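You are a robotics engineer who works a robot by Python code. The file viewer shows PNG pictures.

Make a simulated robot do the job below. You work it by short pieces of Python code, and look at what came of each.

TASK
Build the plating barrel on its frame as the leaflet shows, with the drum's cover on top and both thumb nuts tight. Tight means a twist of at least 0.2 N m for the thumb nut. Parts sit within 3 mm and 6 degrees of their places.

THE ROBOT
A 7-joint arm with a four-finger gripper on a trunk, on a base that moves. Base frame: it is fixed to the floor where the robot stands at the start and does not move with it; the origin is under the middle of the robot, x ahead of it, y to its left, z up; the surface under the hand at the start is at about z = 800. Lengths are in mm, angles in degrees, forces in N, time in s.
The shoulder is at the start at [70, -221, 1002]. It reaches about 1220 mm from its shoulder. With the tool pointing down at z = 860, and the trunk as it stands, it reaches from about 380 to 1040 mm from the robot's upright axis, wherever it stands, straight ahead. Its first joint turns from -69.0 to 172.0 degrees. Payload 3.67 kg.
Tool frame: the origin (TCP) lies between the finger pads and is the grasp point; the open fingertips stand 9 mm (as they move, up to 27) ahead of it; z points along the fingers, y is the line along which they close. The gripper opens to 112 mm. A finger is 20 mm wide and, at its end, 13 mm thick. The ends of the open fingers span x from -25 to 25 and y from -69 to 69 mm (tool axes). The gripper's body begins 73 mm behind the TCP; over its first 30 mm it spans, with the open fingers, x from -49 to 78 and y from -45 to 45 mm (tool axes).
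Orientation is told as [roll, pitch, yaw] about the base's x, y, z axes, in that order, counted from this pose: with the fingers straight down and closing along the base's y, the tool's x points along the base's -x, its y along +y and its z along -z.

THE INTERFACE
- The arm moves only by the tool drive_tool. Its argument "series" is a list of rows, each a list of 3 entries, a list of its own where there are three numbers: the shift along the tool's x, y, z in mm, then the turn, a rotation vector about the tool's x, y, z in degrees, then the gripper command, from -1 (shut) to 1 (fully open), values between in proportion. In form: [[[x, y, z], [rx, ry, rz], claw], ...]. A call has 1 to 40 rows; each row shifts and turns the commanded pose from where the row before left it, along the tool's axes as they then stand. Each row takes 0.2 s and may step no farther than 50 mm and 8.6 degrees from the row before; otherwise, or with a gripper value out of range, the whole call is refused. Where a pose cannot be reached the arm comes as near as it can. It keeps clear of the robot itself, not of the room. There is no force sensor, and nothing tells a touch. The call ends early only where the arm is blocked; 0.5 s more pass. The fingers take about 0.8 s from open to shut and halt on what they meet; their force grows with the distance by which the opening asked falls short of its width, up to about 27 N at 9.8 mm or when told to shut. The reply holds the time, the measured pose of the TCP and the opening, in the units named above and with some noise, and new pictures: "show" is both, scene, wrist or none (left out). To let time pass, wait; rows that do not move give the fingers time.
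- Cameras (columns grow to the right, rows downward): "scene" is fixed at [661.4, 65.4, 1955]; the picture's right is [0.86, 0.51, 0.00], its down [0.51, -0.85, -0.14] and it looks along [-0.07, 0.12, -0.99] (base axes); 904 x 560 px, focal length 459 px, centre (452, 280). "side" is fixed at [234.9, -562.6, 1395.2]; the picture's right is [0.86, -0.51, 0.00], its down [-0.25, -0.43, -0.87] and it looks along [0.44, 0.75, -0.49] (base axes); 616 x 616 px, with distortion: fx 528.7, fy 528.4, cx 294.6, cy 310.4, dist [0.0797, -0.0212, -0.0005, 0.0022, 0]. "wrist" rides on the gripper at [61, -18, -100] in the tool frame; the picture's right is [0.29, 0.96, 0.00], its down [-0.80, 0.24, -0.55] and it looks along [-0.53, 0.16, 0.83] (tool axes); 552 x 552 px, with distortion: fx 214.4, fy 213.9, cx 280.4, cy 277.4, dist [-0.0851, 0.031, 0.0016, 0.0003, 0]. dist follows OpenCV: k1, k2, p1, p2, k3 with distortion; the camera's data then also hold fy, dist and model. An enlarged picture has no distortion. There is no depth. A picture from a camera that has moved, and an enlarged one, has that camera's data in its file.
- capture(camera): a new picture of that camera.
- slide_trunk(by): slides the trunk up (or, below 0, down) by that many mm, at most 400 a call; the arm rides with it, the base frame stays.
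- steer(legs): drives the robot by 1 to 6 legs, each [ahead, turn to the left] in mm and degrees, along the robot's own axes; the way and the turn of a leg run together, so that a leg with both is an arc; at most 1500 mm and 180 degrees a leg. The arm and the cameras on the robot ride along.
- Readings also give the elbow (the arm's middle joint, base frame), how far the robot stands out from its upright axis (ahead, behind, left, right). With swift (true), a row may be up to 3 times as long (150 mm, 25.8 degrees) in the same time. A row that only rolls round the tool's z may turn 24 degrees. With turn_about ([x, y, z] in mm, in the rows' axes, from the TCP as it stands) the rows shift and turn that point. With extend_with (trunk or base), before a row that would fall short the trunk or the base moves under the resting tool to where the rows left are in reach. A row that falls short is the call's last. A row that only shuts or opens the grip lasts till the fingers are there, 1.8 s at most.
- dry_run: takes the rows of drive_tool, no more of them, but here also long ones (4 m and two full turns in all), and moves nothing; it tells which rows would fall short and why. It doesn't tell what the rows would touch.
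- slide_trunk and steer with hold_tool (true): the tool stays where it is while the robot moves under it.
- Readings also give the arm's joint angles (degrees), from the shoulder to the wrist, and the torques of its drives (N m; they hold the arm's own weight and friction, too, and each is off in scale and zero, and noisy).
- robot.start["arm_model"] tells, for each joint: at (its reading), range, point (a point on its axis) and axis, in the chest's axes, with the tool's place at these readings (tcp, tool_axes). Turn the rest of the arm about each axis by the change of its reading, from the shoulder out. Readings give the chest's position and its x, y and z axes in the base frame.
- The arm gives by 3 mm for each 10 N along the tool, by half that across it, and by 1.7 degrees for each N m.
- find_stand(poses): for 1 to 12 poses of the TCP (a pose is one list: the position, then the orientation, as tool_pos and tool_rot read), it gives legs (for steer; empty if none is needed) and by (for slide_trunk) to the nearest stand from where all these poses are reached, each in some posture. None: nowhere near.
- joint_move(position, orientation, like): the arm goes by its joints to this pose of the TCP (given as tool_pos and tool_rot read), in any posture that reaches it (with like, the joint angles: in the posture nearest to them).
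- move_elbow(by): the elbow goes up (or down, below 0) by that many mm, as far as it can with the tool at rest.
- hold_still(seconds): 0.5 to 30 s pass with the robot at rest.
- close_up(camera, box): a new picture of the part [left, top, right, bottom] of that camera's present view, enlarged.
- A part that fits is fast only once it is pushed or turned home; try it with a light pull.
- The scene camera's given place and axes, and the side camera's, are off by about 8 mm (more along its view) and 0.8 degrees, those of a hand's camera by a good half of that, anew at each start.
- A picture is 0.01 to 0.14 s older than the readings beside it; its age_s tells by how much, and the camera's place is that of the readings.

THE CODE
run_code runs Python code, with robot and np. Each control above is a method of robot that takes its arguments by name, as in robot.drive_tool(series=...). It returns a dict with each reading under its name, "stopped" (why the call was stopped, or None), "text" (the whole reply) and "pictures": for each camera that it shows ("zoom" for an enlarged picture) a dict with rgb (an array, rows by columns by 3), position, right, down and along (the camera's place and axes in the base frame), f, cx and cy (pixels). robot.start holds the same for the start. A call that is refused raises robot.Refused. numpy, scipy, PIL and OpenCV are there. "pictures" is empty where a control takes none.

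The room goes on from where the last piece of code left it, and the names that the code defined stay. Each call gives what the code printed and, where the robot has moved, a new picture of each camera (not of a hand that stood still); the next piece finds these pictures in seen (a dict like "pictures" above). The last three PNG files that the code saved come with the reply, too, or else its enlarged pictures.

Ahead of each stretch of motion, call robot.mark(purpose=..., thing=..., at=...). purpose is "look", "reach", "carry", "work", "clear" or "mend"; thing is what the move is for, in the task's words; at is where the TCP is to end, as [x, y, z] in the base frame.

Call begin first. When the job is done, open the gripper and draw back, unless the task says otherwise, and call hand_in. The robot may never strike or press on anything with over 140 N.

Request:
begin()

```text
The code runs in /workdir/runs/start0.
time: 0.0
tool_pos: [525.5, 113.8, 1131.6]
tool_rot: [0.0, -0.1, 0.0]
opening: 112.0
joint angles: [169.6, -0.3, 40.9, 105.4, -7.2, -66.7, 43.3]
joint torques: [18.22, 13.03, 5.39, -16.3, 0.11, 0.32, -0.5]
elbow: [193.7, -196.4, 1510.1]
trunk travel left (down, up): [-450.0, 390.0]
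robot x, y, heading: [-1.4, -0.1, -0.1]
stands out: [591.0, 280.0, 300.0, 302.0]
chest position: [0.4, -1.0, 1002.8]
chest axes: [[1.0, 0.0, -0.0001], [0.0, 1.0, 0.0001], [0.0001, -0.0001, 1.0]]
at 0 s; pictures: scene, wrist, side
```

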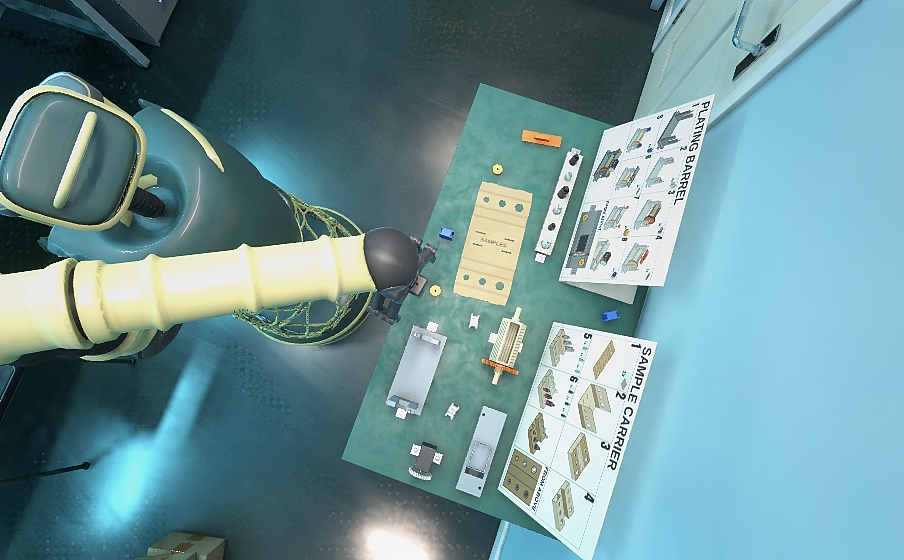

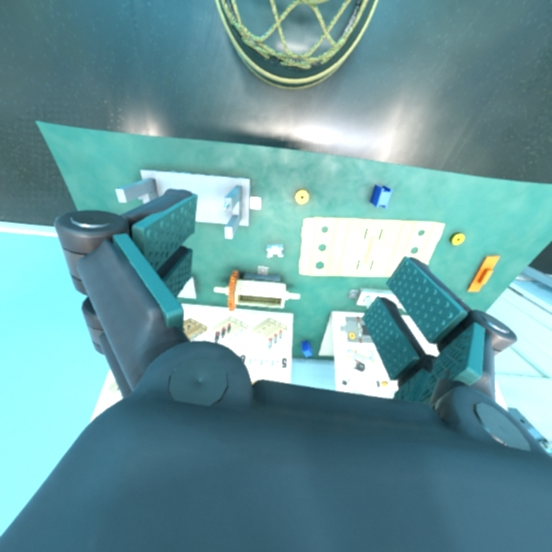

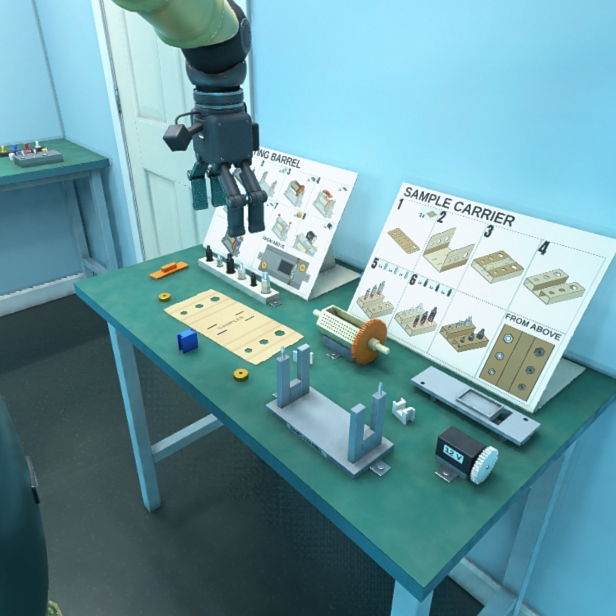

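```python
import numpy as np, cv2
from PIL import Image
print(robot.start.keys())
for k,v in robot.start['pictures'].items(): print(k,{a:b for a,b in v.items() if a!='rgb'})
print(robot.start['arm_model'])
r=robot.close_up(camera='scene',box=[550,90,730,295])
im=r['pictures']['zoom']['rgb']; print(im.shape)
Image.fromarray(im).rotate(90+12,expand=True,resample=Image.BICUBIC).save('leaf.png')
```

```text
dict_keys(['stopped', 'text', 'time', 'tool_pos', 'tool_rot', 'opening', 'joint angles', 'joint torques', 'elbow', 'trunk travel left (down, up)', 'robot x, y, heading', 'stands out', 'chest position', 'chest axes', 'pictures', 'arm_model'])
scene {'position': array([ 661.4,   65.4, 1955. ]), 'right': array([0.8577, 0.5141, 0.    ]), 'down': array([ 0.5087, -0.8488, -0.1443]), 'along': array([-0.0742,  0.1238, -0.9895]), 'f': 459.3, 'cx': 452.0, 'cy': 280.0, 'age_s': 0.036}
wrist {'position': array([ 464.8,   96.7, 1230.5]), 'right': array([-2.888e-01,  9.573e-01, -5.000e-04]), 'down': array([0.797 , 0.2407, 0.554 ]), 'along': array([ 0.5305,  0.1596, -0.8326]), 'f': 214.4, 'cx': 280.4, 'cy': 277.4, 'fy': 213.9, 'dist': array([-0.0851,  0.031 ,  0.0016,  0.0003,  0.    ]), 'model': 'radial', 'age_s': 0.051}
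side {'position': array([ 234.9, -562.6, 1395.2]), 'right': array([ 0.8601, -0.5102,  0.    ]), 'down': array([-0.2525, -0.4256, -0.869 ]), 'along': array([ 0.4433,  0.7474, -0.4949]), 'f': 528.7, 'cx': 294.6, 'cy': 310.4, 'fy': 528.4, 'dist': array([ 0.0797, -0.0212, -0.0005,  0.0022,  0.    ]), 'model': 'radial', 'age_s': 0.041}
{'at': [169.6, -0.26, 40.88, 105.38, -7.18, -66.71, 43.26], 'range': [[-66.0, 170.0], [-23.0, 147.0], [-147.0, 147.0], [2.0, 144.0], [-164.0, 164.0], [-115.0, 115.0], [-172.0, 172.0]], 'point': [[69.9, -136.0, 0.1], [69.9, -221.3, 0.1], [98.0, -220.6, 153.6], [190.9, -195.0, 506.5], [307.2, -91.7, 479.1], [525.4, 113.8, 350.1], [525.4, 113.8, 295.1]], 'axis': [[0.0, -1.0, 0.0001], [0.9836, 0.0, -0.1805], [0.1805, 0.0047, 0.9836], [-0.6444, 0.7561, 0.1146], [0.6687, 0.6298, -0.3953], [0.6857, -0.7279, 0.0002], [0.0002, -0.0001, -1.0]], 'slides': [False, False, False, False, False, False, False], 'tcp': [525.5, 113.8, 128.6], 'tool_axes': [[-1.0, -0.0005, -0.0002], [-0.0005, 1.0, -0.0001], [0.0002, -0.0001, -1.0]]}
(560, 904, 3)
at 0 s; pictures: leaf.png
```

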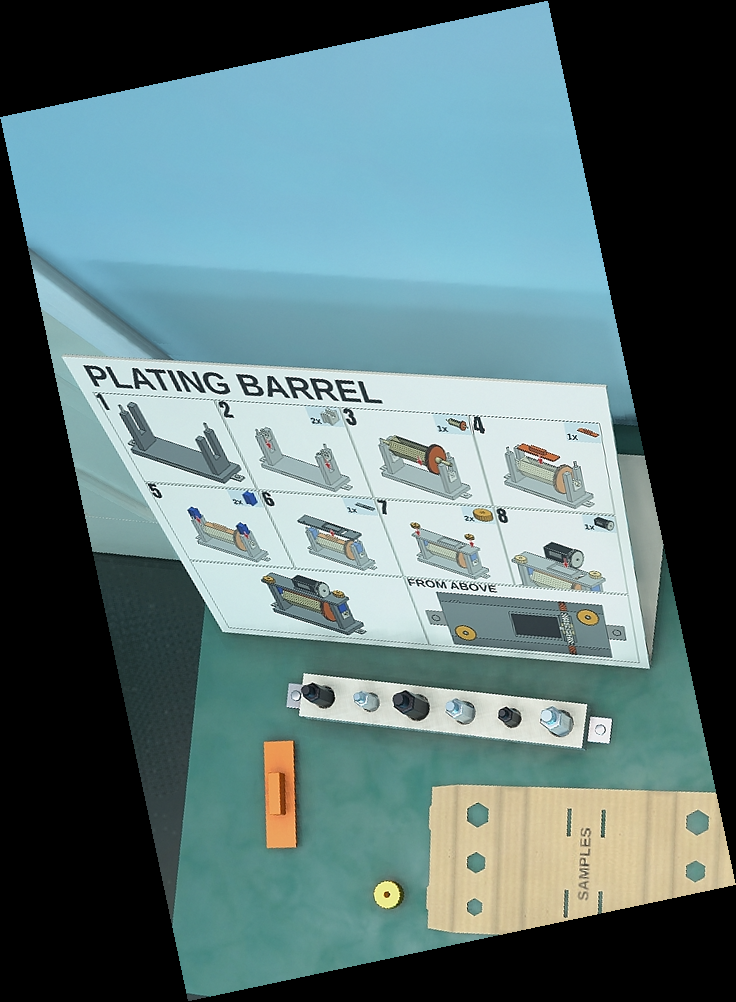

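```python
def zoom(cam,box):
    return robot.close_up(camera=cam,box=[int(b) for b in box])['pictures']['zoom']
def meta(p): return {a:b for a,b in p.items() if a!='rgb'}
S0=robot.start['pictures']['scene']; D0=robot.start['pictures']['side']
def proj(p,P):
    P=np.atleast_2d(np.asarray(P,float))-p['position']
    x=P@p['right']/(P@p['along']); y=P@p['down']/(P@p['along'])
    if p.get('dist') is not None:
        k1,k2,p1,p2,k3=p['dist']; r2=x*x+y*y; d=1+k1*r2+k2*r2*r2+k3*r2**3
        x,y=x*d+2*p1*x*y+p2*(r2+2*x*x), y*d+p1*(r2+2*y*y)+2*p2*x*y
    return np.c_[p['cx']+p['f']*x,p['cy']+p.get('fy',p['f'])*y]
def ray(p,uv):
    u,v=uv
    x=(u-p['cx'])/p['f']; y=(v-p['cy'])/p.get('fy',p['f'])
    if p.get('dist') is not None:
        k1,k2,p1,p2,k3=p['dist']; x0,y0=x,y
        for i in range(30):
            r2=x*x+y*y; d=1+k1*r2+k2*r2*r2+k3*r2**3
            x,y=(x0-(2*p1*x*y+p2*(r2+2*x*x)))/d,(y0-(p1*(r2+2*y*y)+2*p2*x*y))/d
    d=p['along']+x*p['right']+y*p['down']
    return d/np.linalg.norm(d)
def onz(p,uv,z):
    d=ray(p,uv); return p['position']+d*(z-p['position'][2])/d[2]
zs=[]
for box in ([590,90,730,190],[570,150,710,240],[550,205,690,295]):
    z=zoom('scene',box); zs.append(z); print(meta(z),z['rgb'].shape)
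# leaflet corners in scene px
src=np.float32([[714,95],[663,286],[560,281],[605,128]])
W,H=1800,1260
Hm=cv2.getPerspectiveTransform(np.float32([[0,0],[W,0],[W,H],[0,H]]),src)
uu,vv=np.meshgrid(np.arange(W),np.arange(H))
q=cv2.perspectiveTransform(np.stack([uu,vv],-1).astype(np.float32),Hm)
out=np.zeros((H,W,3),np.uint8)
dirs=S0['along']+((q[...,0:1]-S0['cx'])/S0['f'])*S0['right']+((q[...,1:2]-S0['cy'])/S0['f'])*S0['down']
for z in zs:
    uv=proj(z,S0['position']+dirs.reshape(-1,3)*1000).reshape(H,W,2).astype(np.float32)
    m=(uv[...,0]>2)&(uv[...,0]<901)&(uv[...,1]>2)&(uv[...,1]<557)
    w=cv2.remap(z['rgb'],uv[...,0],uv[...,1],cv2.INTER_CUBIC)
    out[m]=w[m]
Image.fromarray(out).save('leaf.png')
```

```text
{'position': array([ 661.4,   65.4, 1955. ]), 'right': array([0.8577, 0.5141, 0.    ]), 'down': array([ 0.5087, -0.8488, -0.1443]), 'along': array([-0.0742,  0.1238, -0.9895]), 'f': 2571.9, 'cx': -712.8, 'cy': 1064.0, 'age_s': 0.036} (560, 904, 3)
{'position': array([ 661.4,   65.4, 1955. ]), 'right': array([0.8577, 0.5141, 0.    ]), 'down': array([ 0.5087, -0.8488, -0.1443]), 'along': array([-0.0742,  0.1238, -0.9895]), 'f': 2857.6, 'cx': -717.8, 'cy': 808.9, 'age_s': 0.036} (560, 904, 3)
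{'position': array([ 661.4,   65.4, 1955. ]), 'right': array([0.8577, 0.5141, 0.    ]), 'down': array([ 0.5087, -0.8488, -0.1443]), 'along': array([-0.0742,  0.1238, -0.9895]), 'f': 2857.6, 'cx': -593.3, 'cy': 466.7, 'age_s': 0.036} (560, 904, 3)
at 0 s; pictures: leaf.png
```

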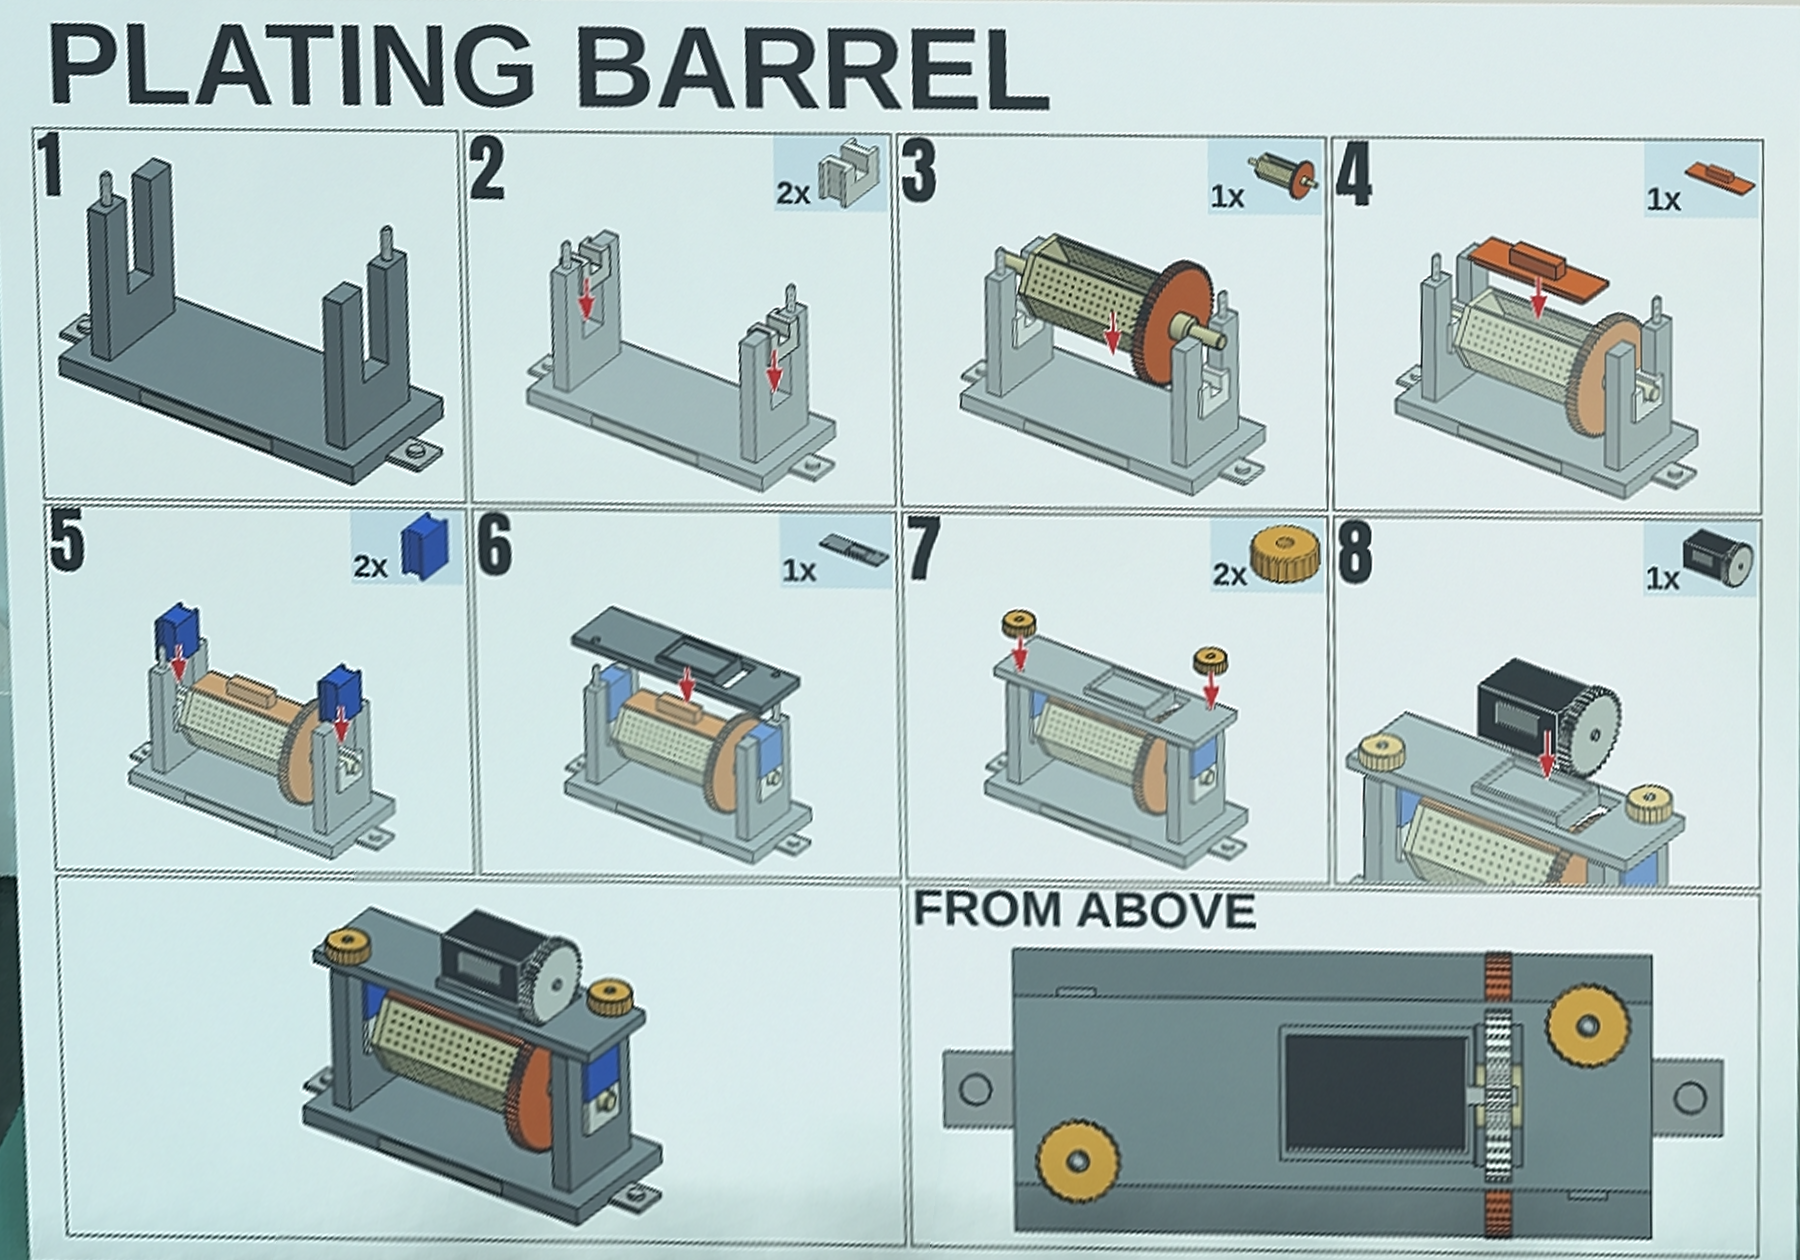

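```python
Z={}
Z['s_frame']=zoom('scene',[360,310,480,430]); Image.fromarray(Z['s_frame']['rgb']).save('a.png')
Z['d_frame']=zoom('side',[255,335,405,485]); Image.fromarray(Z['d_frame']['rgb']).save('b.png')
Z['d_drum']=zoom('side',[295,280,400,385]); Image.fromarray(Z['d_drum']['rgb']).save('c.png')
for k in Z: print(k,meta(Z[k]),Z[k]['rgb'].shape)
```

```text
s_frame {'position': array([ 661.4,   65.4, 1955. ]), 'right': array([0.8577, 0.5141, 0.    ]), 'down': array([ 0.5087, -0.8488, -0.1443]), 'along': array([-0.0742,  0.1238, -0.9895]), 'f': 2143.2, 'cx': 601.3, 'cy': -140.0, 'age_s': 0.036} (560, 904, 3)
d_frame {'position': array([ 234.9, -562.6, 1395.2]), 'right': array([ 0.8601, -0.5102,  0.    ]), 'down': array([-0.2525, -0.4256, -0.869 ]), 'along': array([ 0.4433,  0.7474, -0.4949]), 'f': 2179.0, 'cx': 163.0, 'cy': -99.7, 'age_s': 0.041} (616, 616, 3)
d_drum {'position': array([ 234.9, -562.6, 1395.2]), 'right': array([ 0.8601, -0.5102,  0.    ]), 'down': array([-0.2525, -0.4256, -0.869 ]), 'along': array([ 0.4433,  0.7474, -0.4949]), 'f': 3102.6, 'cx': -1.1, 'cy': 178.3, 'age_s': 0.041} (616, 616, 3)
at 0 s; pictures: a.png, b.png, c.png
```

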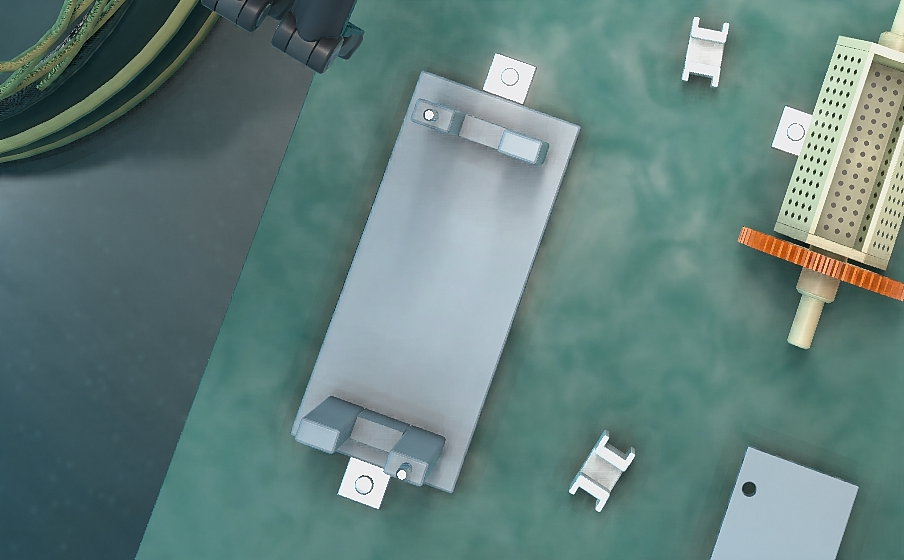

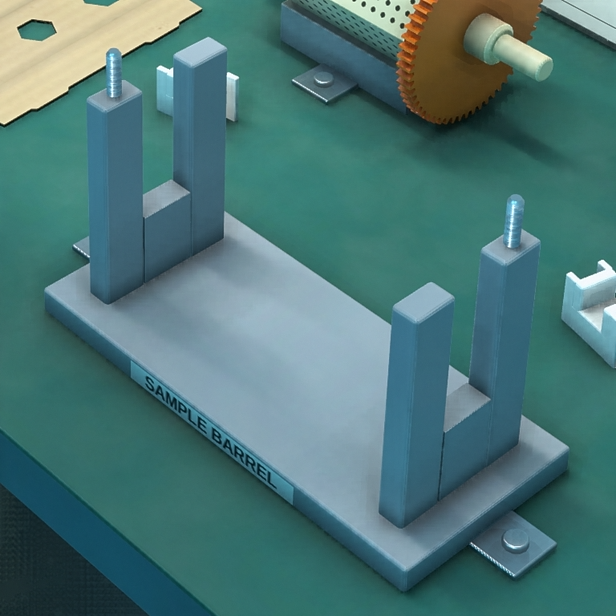

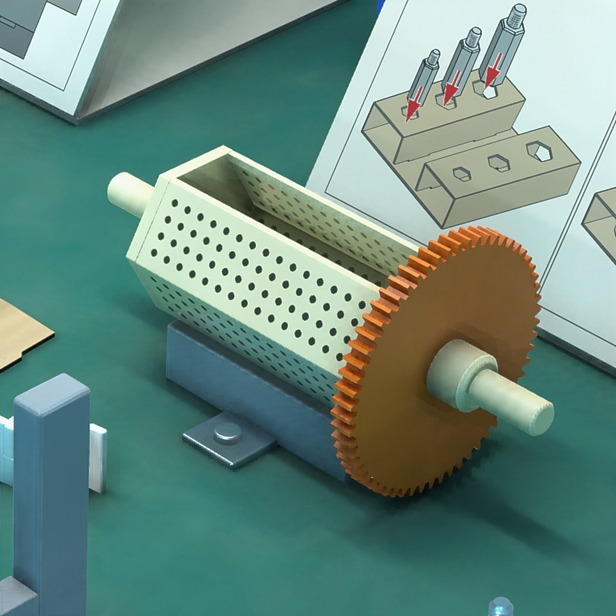

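```python
Z['s_drum']=zoom('scene',[440,300,560,393]); Image.fromarray(Z['s_drum']['rgb']).save('a.png')
Z['s_plate']=zoom('scene',[390,395,540,500]); Image.fromarray(Z['s_plate']['rgb']).save('b.png')
Z['d_plate']=zoom('side',[385,350,545,500]); Image.fromarray(Z['d_plate']['rgb']).save('c.png')
```

```text
at 0 s; pictures: a.png, b.png, c.png
```

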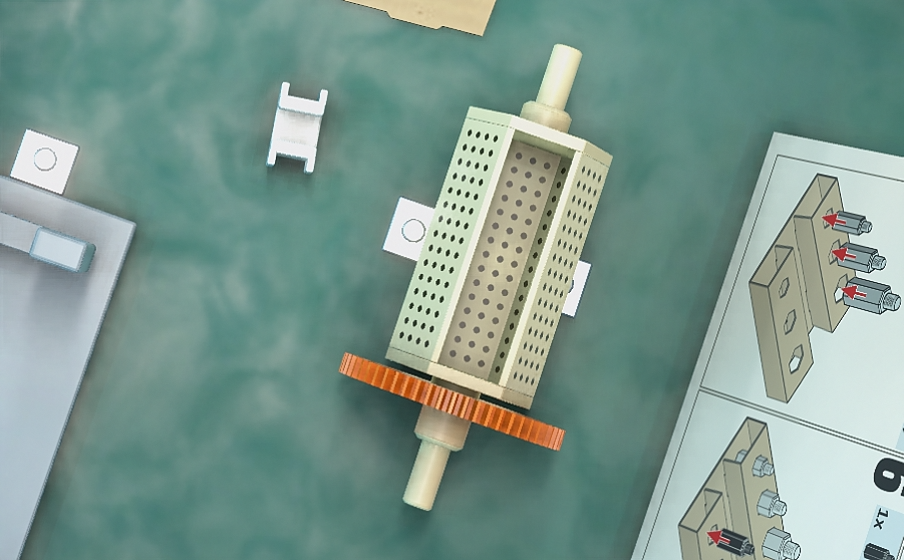

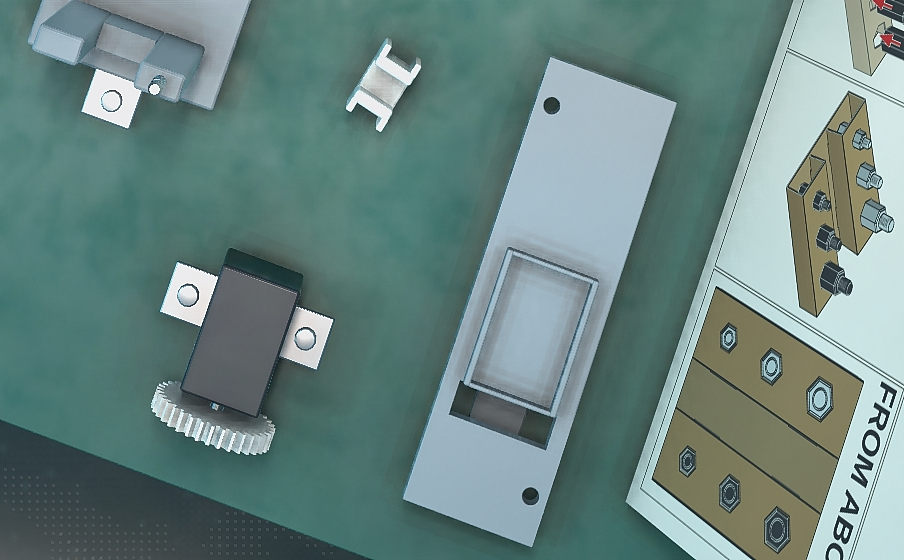

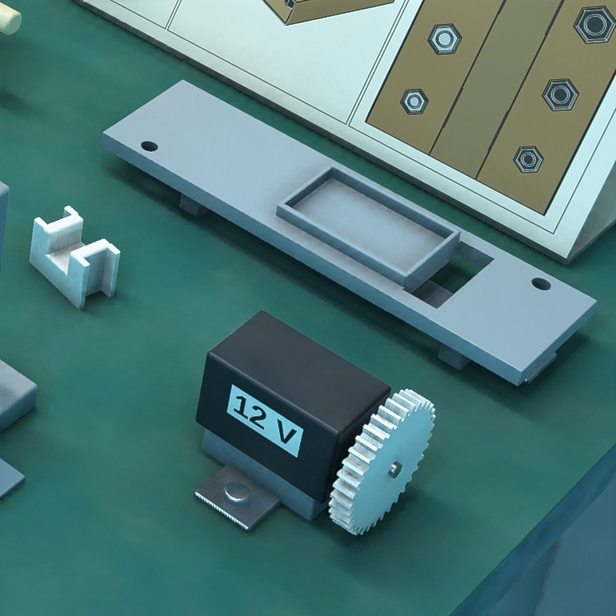

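```python
Z['s_cover']=zoom('scene',[470,115,580,185]); Image.fromarray(Z['s_cover']['rgb']).save('a.png')
Z['d_cover']=zoom('side',[130,240,240,360]); Image.fromarray(Z['d_cover']['rgb']).save('b.png')
Z['s_blue']=zoom('scene',[390,215,500,305]); Image.fromarray(Z['s_blue']['rgb']).save('c.png')
```

```text
at 0 s; pictures: a.png, b.png, c.png
```

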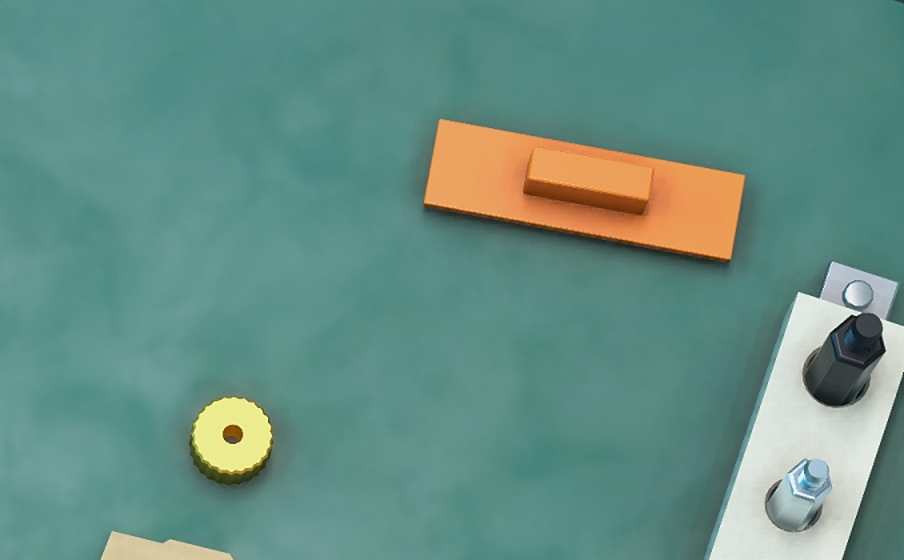

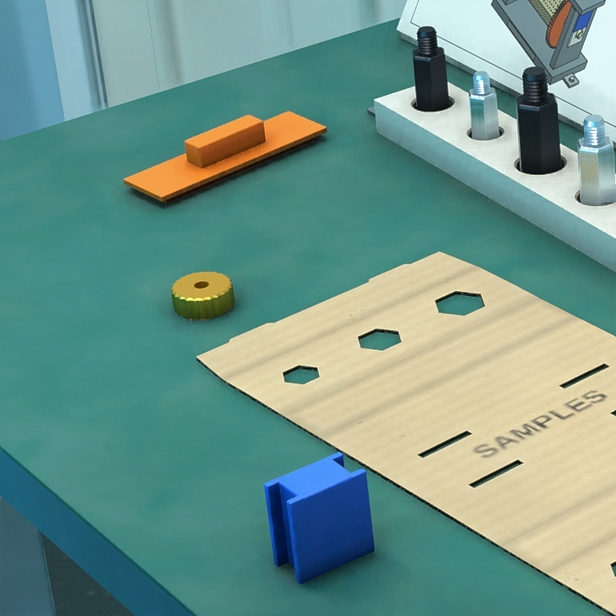

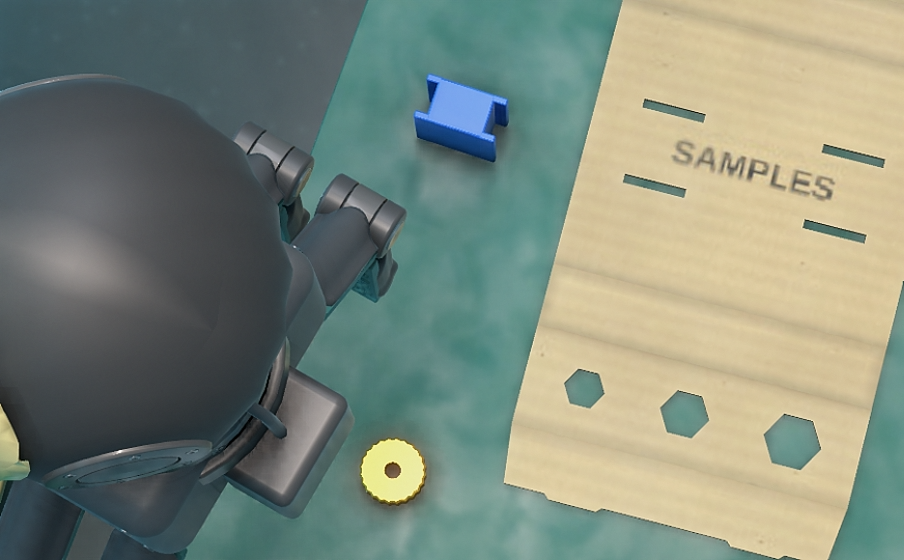

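```python
Z['s_blue2']=zoom('scene',[540,265,680,360]); Image.fromarray(Z['s_blue2']['rgb']).save('a.png')
Z['d_blue2']=zoom('side',[280,200,420,330]); Image.fromarray(Z['d_blue2']['rgb']).save('b.png')
Z['w_blue2']=zoom('wrist',[240,260,380,400]); Image.fromarray(Z['w_blue2']['rgb']).save('c.png')
```

```text
at 0 s; pictures: a.png, b.png, c.png
```

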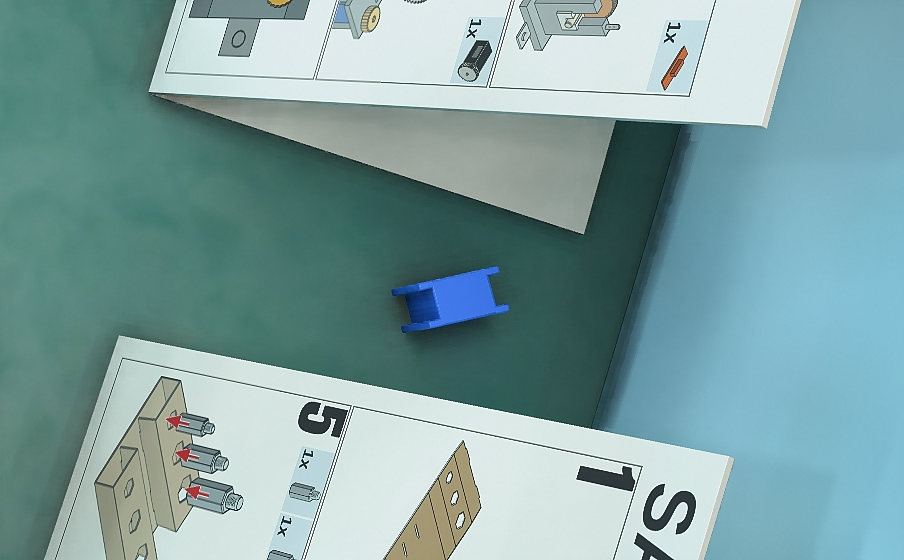

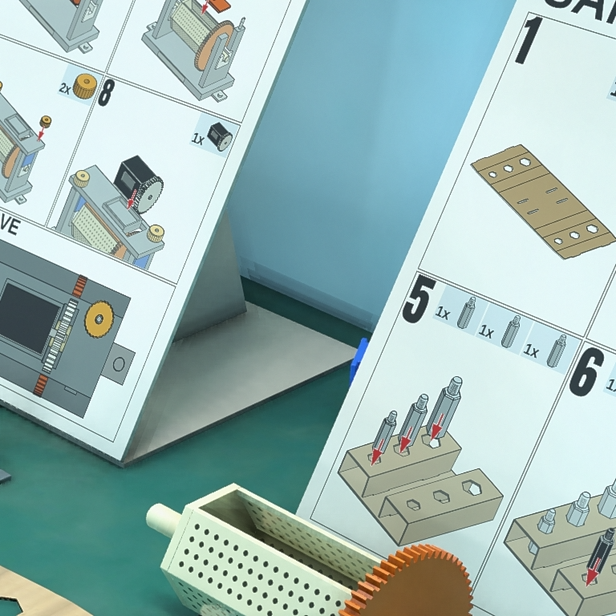

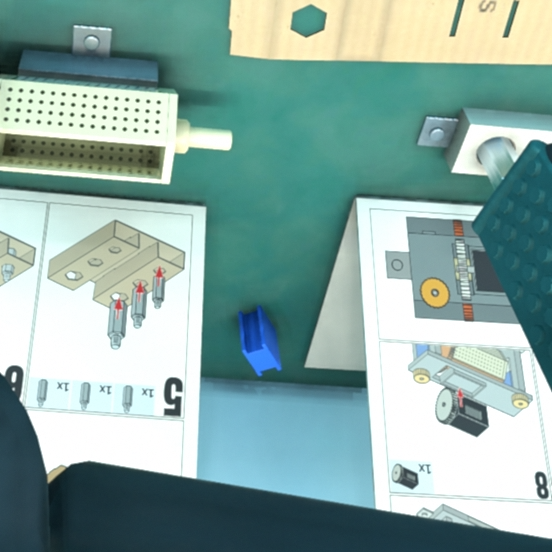

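```python
import time
t=time.time()
Z['w_frame']=zoom('wrist',[110,130,270,290]); Image.fromarray(Z['w_frame']['rgb']).save('a.png')
Z['w_mid']=zoom('wrist',[205,175,345,315]); Image.fromarray(Z['w_mid']['rgb']).save('b.png')
Z['w_right']=zoom('wrist',[345,160,505,320]); Image.fromarray(Z['w_right']['rgb']).save('c.png')
print(time.time()-t)
for k in Z: print(k,Z[k]['f'],Z[k]['cx'],Z[k]['cy'],Z[k]['position'],Z[k]['along'])
print(robot.start['text'])
```

```text
4.629205226898193
s_frame 2143.2 601.3 -140.0 [ 661.4   65.4 1955. ] [-0.0742  0.1238 -0.9895]
d_frame 2179.0 163.0 -99.7 [ 234.9 -562.6 1395.2] [ 0.4433  0.7474 -0.4949]
d_drum 3102.6 -1.1 178.3 [ 234.9 -562.6 1395.2] [ 0.4433  0.7474 -0.4949]
s_drum 2765.4 163.0 -120.4 [ 661.4   65.4 1955. ] [-0.0742  0.1238 -0.9895]
s_plate 2449.4 382.7 -613.3 [ 661.4   65.4 1955. ] [-0.0742  0.1238 -0.9895]
d_plate 2082.0 -351.2 -137.9 [ 234.9 -562.6 1395.2] [ 0.4433  0.7474 -0.4949]
s_cover 3674.1 -132.0 1320.0 [ 661.4   65.4 1955. ] [-0.0742  0.1238 -0.9895]
d_cover 2716.7 868.6 361.2 [ 234.9 -562.6 1395.2] [ 0.4433  0.7474 -0.4949]
s_blue 2857.6 495.6 404.4 [ 661.4   65.4 1955. ] [-0.0742  0.1238 -0.9895]
s_blue2 2707.2 -479.4 88.4 [ 661.4   65.4 1955. ] [-0.0742  0.1238 -0.9895]
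d_blue2 2339.3 64.5 508.0 [ 234.9 -562.6 1395.2] [ 0.4433  0.7474 -0.4949]
w_blue2 814.8 158.4 67.7 [ 464.8   96.7 1230.5] [ 0.5305  0.1596 -0.8326]
w_frame 691.8 585.5 509.5 [ 464.8   96.7 1230.5] [ 0.5305  0.1596 -0.8326]
w_mid 821.7 297.7 405.8 [ 464.8   96.7 1230.5] [ 0.5305  0.1596 -0.8326]
w_right 683.2 -207.9 404.5 [ 464.8   96.7 1230.5] [ 0.5305  0.1596 -0.8326]
time: 0.0
tool_pos: [525.5, 113.8, 1131.6]
tool_rot: [0.0, -0.1, 0.0]
opening: 112.0
joint angles: [169.6, -0.3, 40.9, 105.4, -7.2, -66.7, 43.3]
joint torques: [18.22, 13.03, 5.39, -16.3, 0.11, 0.32, -0.5]
elbow: [193.7, -196.4, 1510.1]
trunk travel left (down, up): [-450.0, 390.0]
robot x, y, heading: [-1.4, -0.1, -0.1]
stands out: [591.0, 280.0, 300.0, 302.0]
chest position: [0.4, -1.0, 1002.8]
chest axes: [[1.0, 0.0, -0.0001], [0.0, 1.0, 0.0001], [0.0001, -0.0001, 1.0]]
at 0 s; pictures: a.png, b.png, c.png
```

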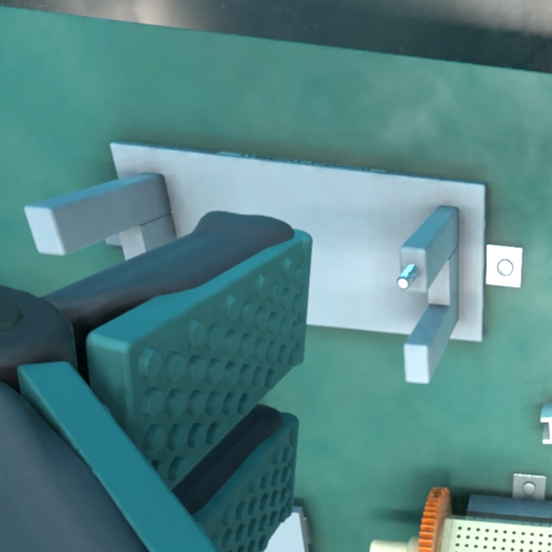

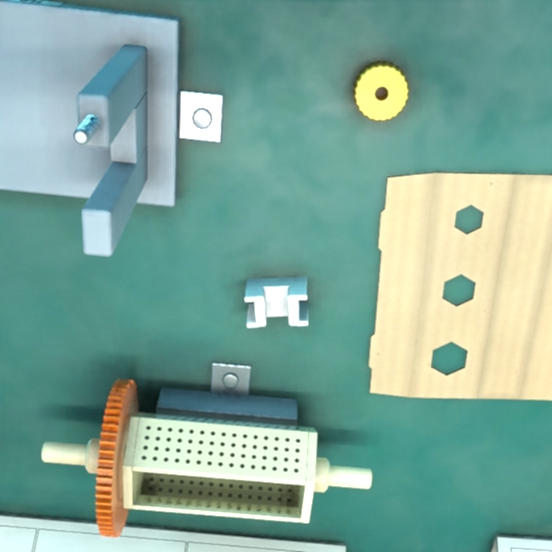

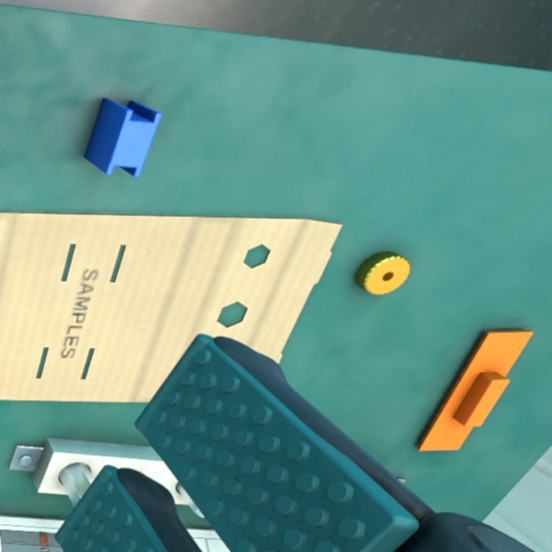

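```python
from scipy.spatial.transform import Rotation as Rot
from scipy.optimize import least_squares
np.set_printoptions(precision=2,suppress=True,linewidth=150)
for k in Z: Z[k]['cam']={'s':'scene','d':'side','w':'wrist'}[k[0]]; Z[k]['view']='w0' if k[0]=='w' else None
OBS={
'F_nl':{'s_frame':(422,71),'d_frame':(45,288),'w_frame':(485,184),'w_mid':(178,18)},
'F_fl':{'s_frame':(581,127),'w_frame':(482,341),'w_mid':(174,206)},
'F_fr':{'s_frame':(453,492),'d_frame':(568,449),'s_plate':(212,108)},
'F_nr':{'d_frame':(406,570),'w_frame':(110,143),'s_frame':(292,434)},
'studL':{'s_frame':(429.5,115),'d_frame':(113.5,50),'w_frame':(403,283),'w_mid':(80.5,137)},
'studR':{'s_frame':(401.5,474.5),'d_frame':(515.5,197),'s_plate':(154,89)},
'postLf':{'s_frame':(521,147),'d_frame':(200,50),'w_frame':(417,363),'w_mid':(97,233)},
'postRn':{'s_frame':(317,435),'d_frame':(423,303),'w_frame':(44,230),'s_plate':(58,45)},
'tabL':{'s_frame':(510,76.5),'w_frame':(506,267),'w_mid':(202.5,118),'s_drum':(45,159)},
'tabR':{'s_frame':(364.5,485),'d_frame':(516,537),'s_plate':(111.5,101)},
'tabD':{'s_frame':(796,131),'d_frame':(323.5,77),'d_drum':(227,431),'s_drum':(413.5,230),'w_mid':(230.5,381),'w_frame':(529,488)},
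'tabM':{'s_plate':(188,295),'d_plate':(237,490)},
'nut1':{'s_blue':(392.5,470),'w_mid':(381.5,93.5)},
'nut2':{'s_cover':(232.5,434),'d_cover':(202,285),'w_right':(388,276)},
'cov1':{'s_cover':(440,119.5),'d_cover':(123.5,181),'w_right':(533,332)},
'cov2':{'s_cover':(424.5,204),'d_cover':(163,199),'w_right':(487,331)},
'cov3':{'s_cover':(730,260),'d_cover':(327,128),'w_right':(419,450)},
'cov4':{'s_cover':(745,175),'d_cover':(290,111),'w_right':(461,450)},
'hex1':{'s_blue':(584.5,388),'w_mid':(469,219.5)},
'hex2':{'s_blue':(685,414),'w_mid':(459,290)},
'hex3':{'s_blue':(792,441.5),'w_mid':(449.5,358.5),'d_frame':(36.5,29.5)},
'hex4':{'d_cover':(301,375),'w_right':(257,256)},
'hex5':{'d_cover':(379.5,339.5),'w_right':(232,314)},
'card1':{'s_cover':(111,531),'d_cover':(196,357),'w_right':(342,225)},
'card2':{'s_blue':(504.5,483),'w_mid':(388,177)},
'card3':{'s_drum':(483,36),'w_mid':(370,394),'d_drum':(54,334),'w_blue2':(230,54)},
'pl1':{'s_plate':(551,57),'d_plate':(103,133),'s_frame':(749,447)},
'pl2':{'s_plate':(676,102),'d_plate':(183,80),'s_frame':(858,487)},
'pl3':{'s_plate':(532,547),'d_plate':(598,302)},
'pl4':{'s_plate':(403,499),'d_plate':(522,372)},
'ph1':{'s_plate':(552,105),'d_plate':(149,146.5),'s_frame':(749,489)},
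'ph2':{'s_plate':(530.5,496),'d_plate':(541.5,284)},
'mo1':{'s_plate':(223,266),'d_plate':(207,353)},
'mo2':{'s_plate':(297,292),'d_plate':(262,311)},
'mo4':{'s_plate':(181,389),'d_plate':(337,436)},
'dr1':{'s_drum':(514,116),'d_drum':(163,176),'w_mid':(314,475)},
'dr2':{'s_drum':(588,141),'d_drum':(224,146),'w_mid':(309,523)},
'dr0':{'s_drum':(471,106),'d_drum':(126,256),'w_mid':(318,432)},
'leafA':{'s_blue2':(149,93),'d_blue2':(122,461),'w_blue2':(357,198)},
'leafB':{'s_blue2':(119,336),'s_drum':(773,132),'w_blue2':(207,206),'w_mid':(346,546)},
}
def campose(p,corr):
    # corr in camera's own axes: [tx,ty,tz,rx,ry,rz(deg)]
    Rn=np.c_[p['right'],p['down'],p['along']]
    U,_,Vt=np.linalg.svd(Rn); Rn=U@Vt
    R=Rn@Rot.from_rotvec(np.radians(corr[3:])).as_matrix()
    q=dict(p); q['position']=p['position']+Rn@corr[:3]; q['right'],q['down'],q['along']=R.T
    return q
CORR={'scene':np.zeros(6),'side':np.zeros(6),'wrist':np.zeros(6)}
def C(k):
    p=Z[k] if isinstance(k,str) else k
    return campose(p,CORR[p['cam']])
def tri(obs):
    A=np.zeros((3,3));b=np.zeros(3)
    for k,uv in obs.items():
        p=C(k); d=ray(p,uv); M=np.eye(3)-np.outer(d,d); A+=M; b+=M@p['position']
    return np.linalg.solve(A,b)
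names=list(OBS); P0=np.array([tri(OBS[n]) for n in names])
def res(x):
    cc={'scene':x[:6],'side':x[6:12],'wrist':x[12:18]}; P=x[18:].reshape(-1,3); r=[]
    cams={k:campose(Z[k],cc[Z[k]['cam']]) for k in Z}
    for n,Pn in zip(names,P):
        for k,uv in OBS[n].items(): r+=list(proj(cams[k],Pn)[0]-uv)
    r+=list(x[:12]/np.array([5,5,8,.5,.5,.5]*2))+list(x[12:18]/np.array([3,3,3,.3,.3,.3]))
    d=dict(zip(names,P))
    for grp in (['F_nl','F_fl','F_fr','F_nr'],['pl1','pl2','pl3','pl4'],['hex1','hex2','hex3','hex4','hex5','card1','card2','card3'],['nut1','nut2'],['tabL','tabR','tabD','tabM']):
        zz=np.array([d[g][2] for g in grp]); r+=list((zz-zz.mean())/0.4)
    return np.array(r)
sol=least_squares(res,np.r_[np.zeros(18),P0.ravel()],loss='soft_l1')
x=sol.x; CORR={'scene':x[:6],'side':x[6:12],'wrist':x[12:18]}; print(CORR)
PT=dict(zip(names,x[18:].reshape(-1,3)))
for n in names: print(n,PT[n],[np.round(np.linalg.norm(proj(C(k),PT[n])[0]-uv),1) for k,uv in OBS[n].items()])
```

```text
{'scene': array([-0.61, -6.23, -4.6 , -0.31, -0.3 ,  0.53]), 'side': array([-2.53, -1.2 ,  1.99, -0.39,  0.05, -0.15]), 'wrist': array([-2.98,  0.08,  1.36, -0.34,  0.02, -0.23])}
F_nl [544.93  58.66 812.45] [np.float64(0.5), np.float64(2.3), np.float64(0.7), np.float64(1.8)]
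F_fl [633.36  76.05 812.32] [np.float64(0.2), np.float64(0.5), np.float64(0.3)]
F_fr [ 671.22 -120.12  812.1 ] [np.float64(0.9), np.float64(0.7), np.float64(0.8)]
F_nr [ 583.93 -137.71  812.39] [np.float64(0.2), np.float64(0.7), np.float64(0.6)]
studL [570.72  43.52 930.1 ] [np.float64(0.3), np.float64(0.6), np.float64(0.2), np.float64(0.6)]
studR [ 645.36 -105.91  930.27] [np.float64(0.2), np.float64(0.0), np.float64(0.1)]
postLf [614.96  52.41 909.61] [np.float64(0.5), np.float64(0.2), np.float64(0.9), np.float64(0.3)]
postRn [ 601.11 -114.62  908.65] [np.float64(0.7), np.float64(0.4), np.float64(0.9), np.float64(0.3)]
tabL [586.6   79.81 807.29] [np.float64(0.4), np.float64(0.7), np.float64(0.3), np.float64(0.3)]
tabR [ 630.01 -141.39  807.33] [np.float64(0.4), np.float64(0.5), np.float64(0.5)]
tabD [733.19 131.95 807.41] [np.float64(0.6), np.float64(0.7), np.float64(0.3), np.float64(0.3), np.float64(0.3), np.float64(0.4)]
tabM [ 704.06 -196.47  807.44] [np.float64(0.4), np.float64(0.4)]
nut1 [547.82 160.65 812.93] [np.float64(0.4), np.float64(0.5)]
nut2 [524.74 516.63 812.85] [np.float64(0.4), np.float64(0.3), np.float64(0.2)]
cov1 [529.43 648.21 807.75] [np.float64(0.2), np.float64(0.5), np.float64(0.9)]
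cov2 [539.49 619.91 807.22] [np.float64(0.4), np.float64(0.7), np.float64(1.6)]
cov3 [635.84 653.01 808.79] [np.float64(0.2), np.float64(0.4), np.float64(0.2)]
cov4 [626.06 680.97 809.75] [np.float64(0.1), np.float64(0.9), np.float64(1.8)]
hex1 [597.39 230.23 803.3 ] [np.float64(0.4), np.float64(0.5)]
hex2 [638.08 241.76 803.27] [np.float64(0.1), np.float64(0.2)]
hex3 [681.12 254.11 803.08] [np.float64(0.5), np.float64(1.2), np.float64(72.9)]
hex4 [539.79 433.81 803.26] [np.float64(0.1), np.float64(0.1)]
hex5 [580.42 445.24 803.34] [np.float64(0.6), np.float64(0.5)]
card1 [505.78 471.47 803.35] [np.float64(0.5), np.float64(0.2), np.float64(1.1)]
card2 [588.72 180.01 803.23] [np.float64(0.2), np.float64(0.3)]
card3 [718.38 216.86 803.23] [np.float64(0.2), np.float64(2.1), np.float64(1.1), np.float64(0.4)]
pl1 [791.21 -21.2  823.48] [np.float64(0.1), np.float64(0.4), np.float64(0.5)]
pl2 [849.56  -9.86 823.67] [np.float64(0.6), np.float64(0.5), np.float64(0.7)]
pl3 [ 888.35 -206.98  823.48] [np.float64(0.2), np.float64(0.2)]
pl4 [ 829.35 -218.34  823.56] [np.float64(0.3), np.float64(0.2)]
ph1 [801.93 -39.26 823.63] [np.float64(0.3), np.float64(0.1), np.float64(0.4)]
ph2 [ 877.03 -188.66  823.96] [np.float64(0.1), np.float64(0.1)]
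mo1 [ 708.79 -168.14  850.26] [np.float64(0.8), np.float64(0.7)]
mo2 [ 742.65 -161.59  850.14] [np.float64(0.8), np.float64(0.7)]
mo4 [ 719.72 -221.76  849.15] [np.float64(0.2), np.float64(0.2)]
dr1 [740.7  186.35 875.56] [np.float64(0.5), np.float64(1.1), np.float64(6.8)]
dr2 [770.2  192.71 875.78] [np.float64(0.2), np.float64(0.2), np.float64(0.2)]
dr0 [725.63 184.12 850.07] [np.float64(0.3), np.float64(0.3), np.float64(0.9)]
leafA [803.24 340.41 807.79] [np.float64(0.3), np.float64(0.3), np.float64(0.9)]
leafB [841.95 242.75 807.12] [np.float64(0.8), np.float64(0.8), np.float64(1.2), np.float64(0.6)]
at 0 s; pictures: none, as the robot has not moved
```

```python
def addz(name,cam,box,view=None):
    p=zoom(cam,box); p['cam']=cam; p['view']=view; Z[name]=p; return p
def save(k,fn): Image.fromarray(Z[k]['rgb']).save(fn)
addz('d_grip','side',[150,80,310,240]); save('d_grip','a.png')
addz('s_b2','scene',[565,290,655,346]); save('s_b2','b.png')
addz('w_b2','wrist',[265,305,350,390],'w0'); save('w_b2','c.png')
Z['S0']=dict(S0,cam='scene');Z['D0']=dict(D0,cam='side');Z['W0']=dict(robot.start['pictures']['wrist'],cam='wrist',view='w0')
print('leafA top right',tri({'s_blue2':(766,127),'D0':(358,172)}))
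print('leafB top left',tri({'s_blue2':(733,457),'D0':(403,182)}))
print('leafA foot rear',tri({'s_blue2':(583,234),'w_blue2':(304,368)}))
print('wall foot',onz(C('s_blue2'),(680,125),802),onz(C('s_blue2'),(596,425),802))
print('table corners',[onz(C('S0'),uv,802) for uv in [(481,83),(343,458)]])
```

```text
leafA top right [ 949.36  371.48 1073.01]
leafB top left [ 990.24  270.21 1070.13]
leafA foot rear [991.86 380.49 806.56]
wall foot [1007.35  444.86  802.  ] [1035.11  312.63  802.  ]
table corners [array([363.8 , 710.48, 802.  ]), array([ 562.18, -302.09,  802.  ])]
at 0 s; pictures: a.png, b.png, c.png
```

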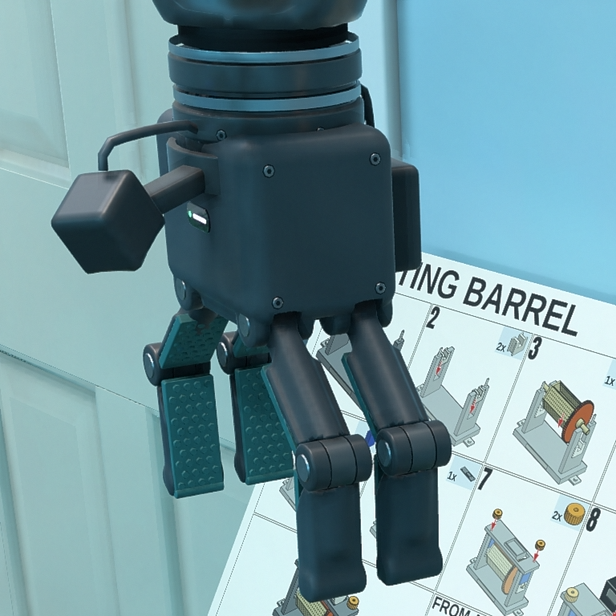

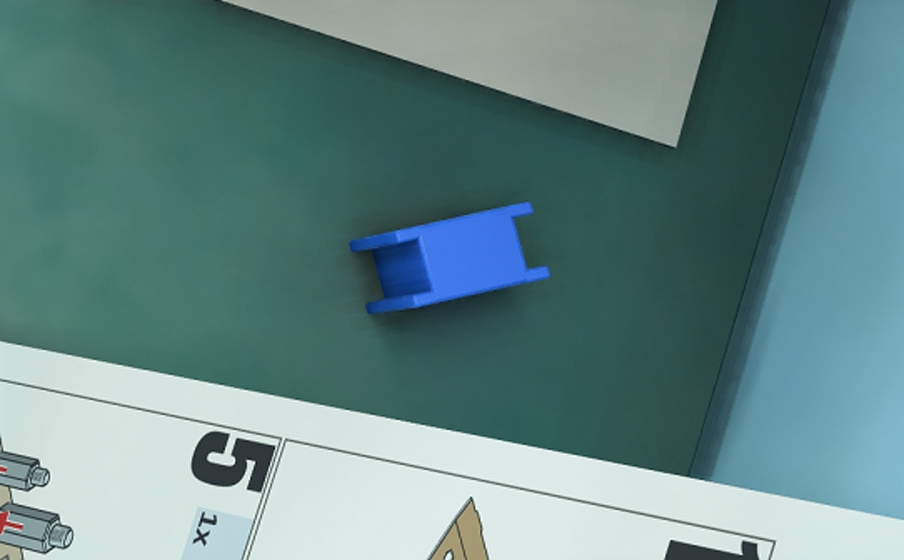

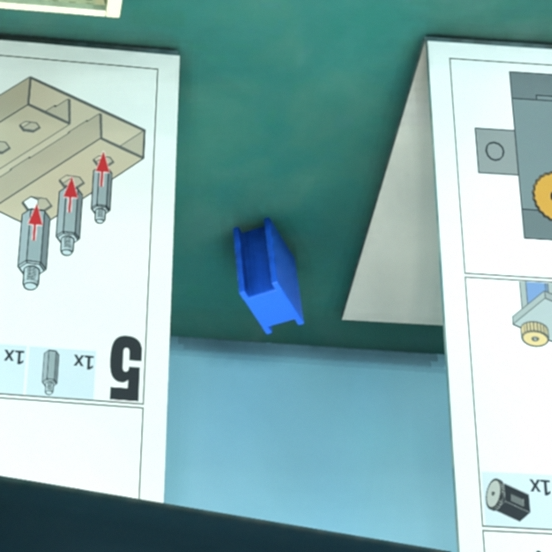

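```python
del OBS['hex3']['d_frame']
FC=np.array([608.05,-31.2,0]); FY=11.2
def RZ(a): return Rot.from_euler('z',a,degrees=True).as_matrix()
def toF(P): return (np.asarray(P,float)-FC)@RZ(FY)     # (v away, w left, z)
def frF(p): return np.asarray(p,float)@RZ(FY).T+FC
b2=[tri({'s_b2':a,'w_b2':b}) for a,b in [((531,202),(304,323)),((550,277),(267,334)),((415,307),(240,293)),((397,231),(278,282))]]
for b in b2: print(b,toF(b))
print(np.mean(b2,0),toF(np.mean(b2,0)))
b2b=[tri({'s_b2':a,'w_b2':b}) for a,b in [((349,241),(270,219)),((368,314),(234,228))]]
print(b2b)
for n,P in [('leafA bot',PT['leafA']),('leafB bot',PT['leafB']),('A top',[949.36,371.48,1073]),('B top',[990.24,270.21,1070]),('A foot',[991.86,380.49,806.5]),('wall',[1007.35,444.86,802]),('wall',[1035.11,312.63,802]),('t',[363.8,710.48,802]),('t',[562.18,-302.09,802])]: print(n,toF(P))
for n in PT: print(n,toF(PT[n]))
```

```text
[958.63 342.5  838.59] [416.49 298.49 838.59]
[970.91 328.6  839.07] [425.84 282.47 839.07]
[945.98 305.68 839.23] [396.92 264.83 839.23]
[933.68 319.7  839.05] [387.58 280.97 839.05]
[952.3  324.12 838.98] [406.71 281.69 838.98]
[array([933.09, 319.31, 803.89]), array([946.16, 305.96, 802.17])]
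leafA bot [263.66 326.62 807.79]
leafB bot [282.66 223.31 807.12]
A top [ 413.02  328.72 1073.  ]
B top [ 433.46  221.44 1070.  ]
A foot [456.46 329.3  806.5 ]
wall [484.16 389.44 802.  ]
wall [485.71 254.33 802.  ]
t [-95.54 775.   802.  ]
t [ -97.61 -256.82  802.  ]
F_nl [-44.47 100.41 812.45]
F_fl [ 45.66 100.29 812.32]
F_fr [ 44.69 -99.49 812.1 ]
F_nr [-44.34 -99.8  812.39]
studL [-22.1   80.55 930.1 ]
studR [ 22.09 -80.53 930.27]
postLf [ 23.02  80.67 909.61]
postRn [-23.01 -80.48 908.65]
tabL [  0.52 113.07 807.29]
tabR [   0.14 -112.36  807.33]
tabD [154.45 135.74 807.41]
tabM [  62.08 -180.77  807.44]
nut1 [-21.82 199.89 812.93]
nut2 [ 24.69 553.58 812.85]
cov1 [ 54.84 681.74 807.75]
cov2 [ 59.22 652.03 807.22]
cov3 [160.15 665.78 808.79]
cov4 [156.   695.11 809.75]
hex1 [ 40.32 258.53 803.3 ]
hex2 [ 82.48 261.93 803.27]
hex3 [127.1  265.69 803.08]
hex4 [ 23.36 469.41 803.26]
hex5 [ 65.44 472.73 803.34]
card1 [ -2.69 512.96 803.35]
card2 [ 22.07 210.94 803.23]
card3 [156.41 221.9  803.23]
pl1 [181.61 -25.77 823.48]
pl2 [241.06 -25.97 823.67]
pl3 [ 240.82 -226.87  823.48]
pl4 [ 180.73 -226.56  823.56]
ph1 [188.63 -45.57 823.63]
ph2 [ 233.28 -206.7   823.96]
mo1 [  72.23 -153.9   850.26]
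mo2 [ 106.71 -154.05  850.14]
mo4 [  72.53 -208.62  849.15]
dr1 [172.38 187.64 875.56]
dr2 [202.55 188.15 875.78]
dr0 [157.16 188.38 850.07]
leafA [263.66 326.62 807.79]
leafB [282.66 223.31 807.12]
at 0 s; pictures: none, as the robot has not moved
```

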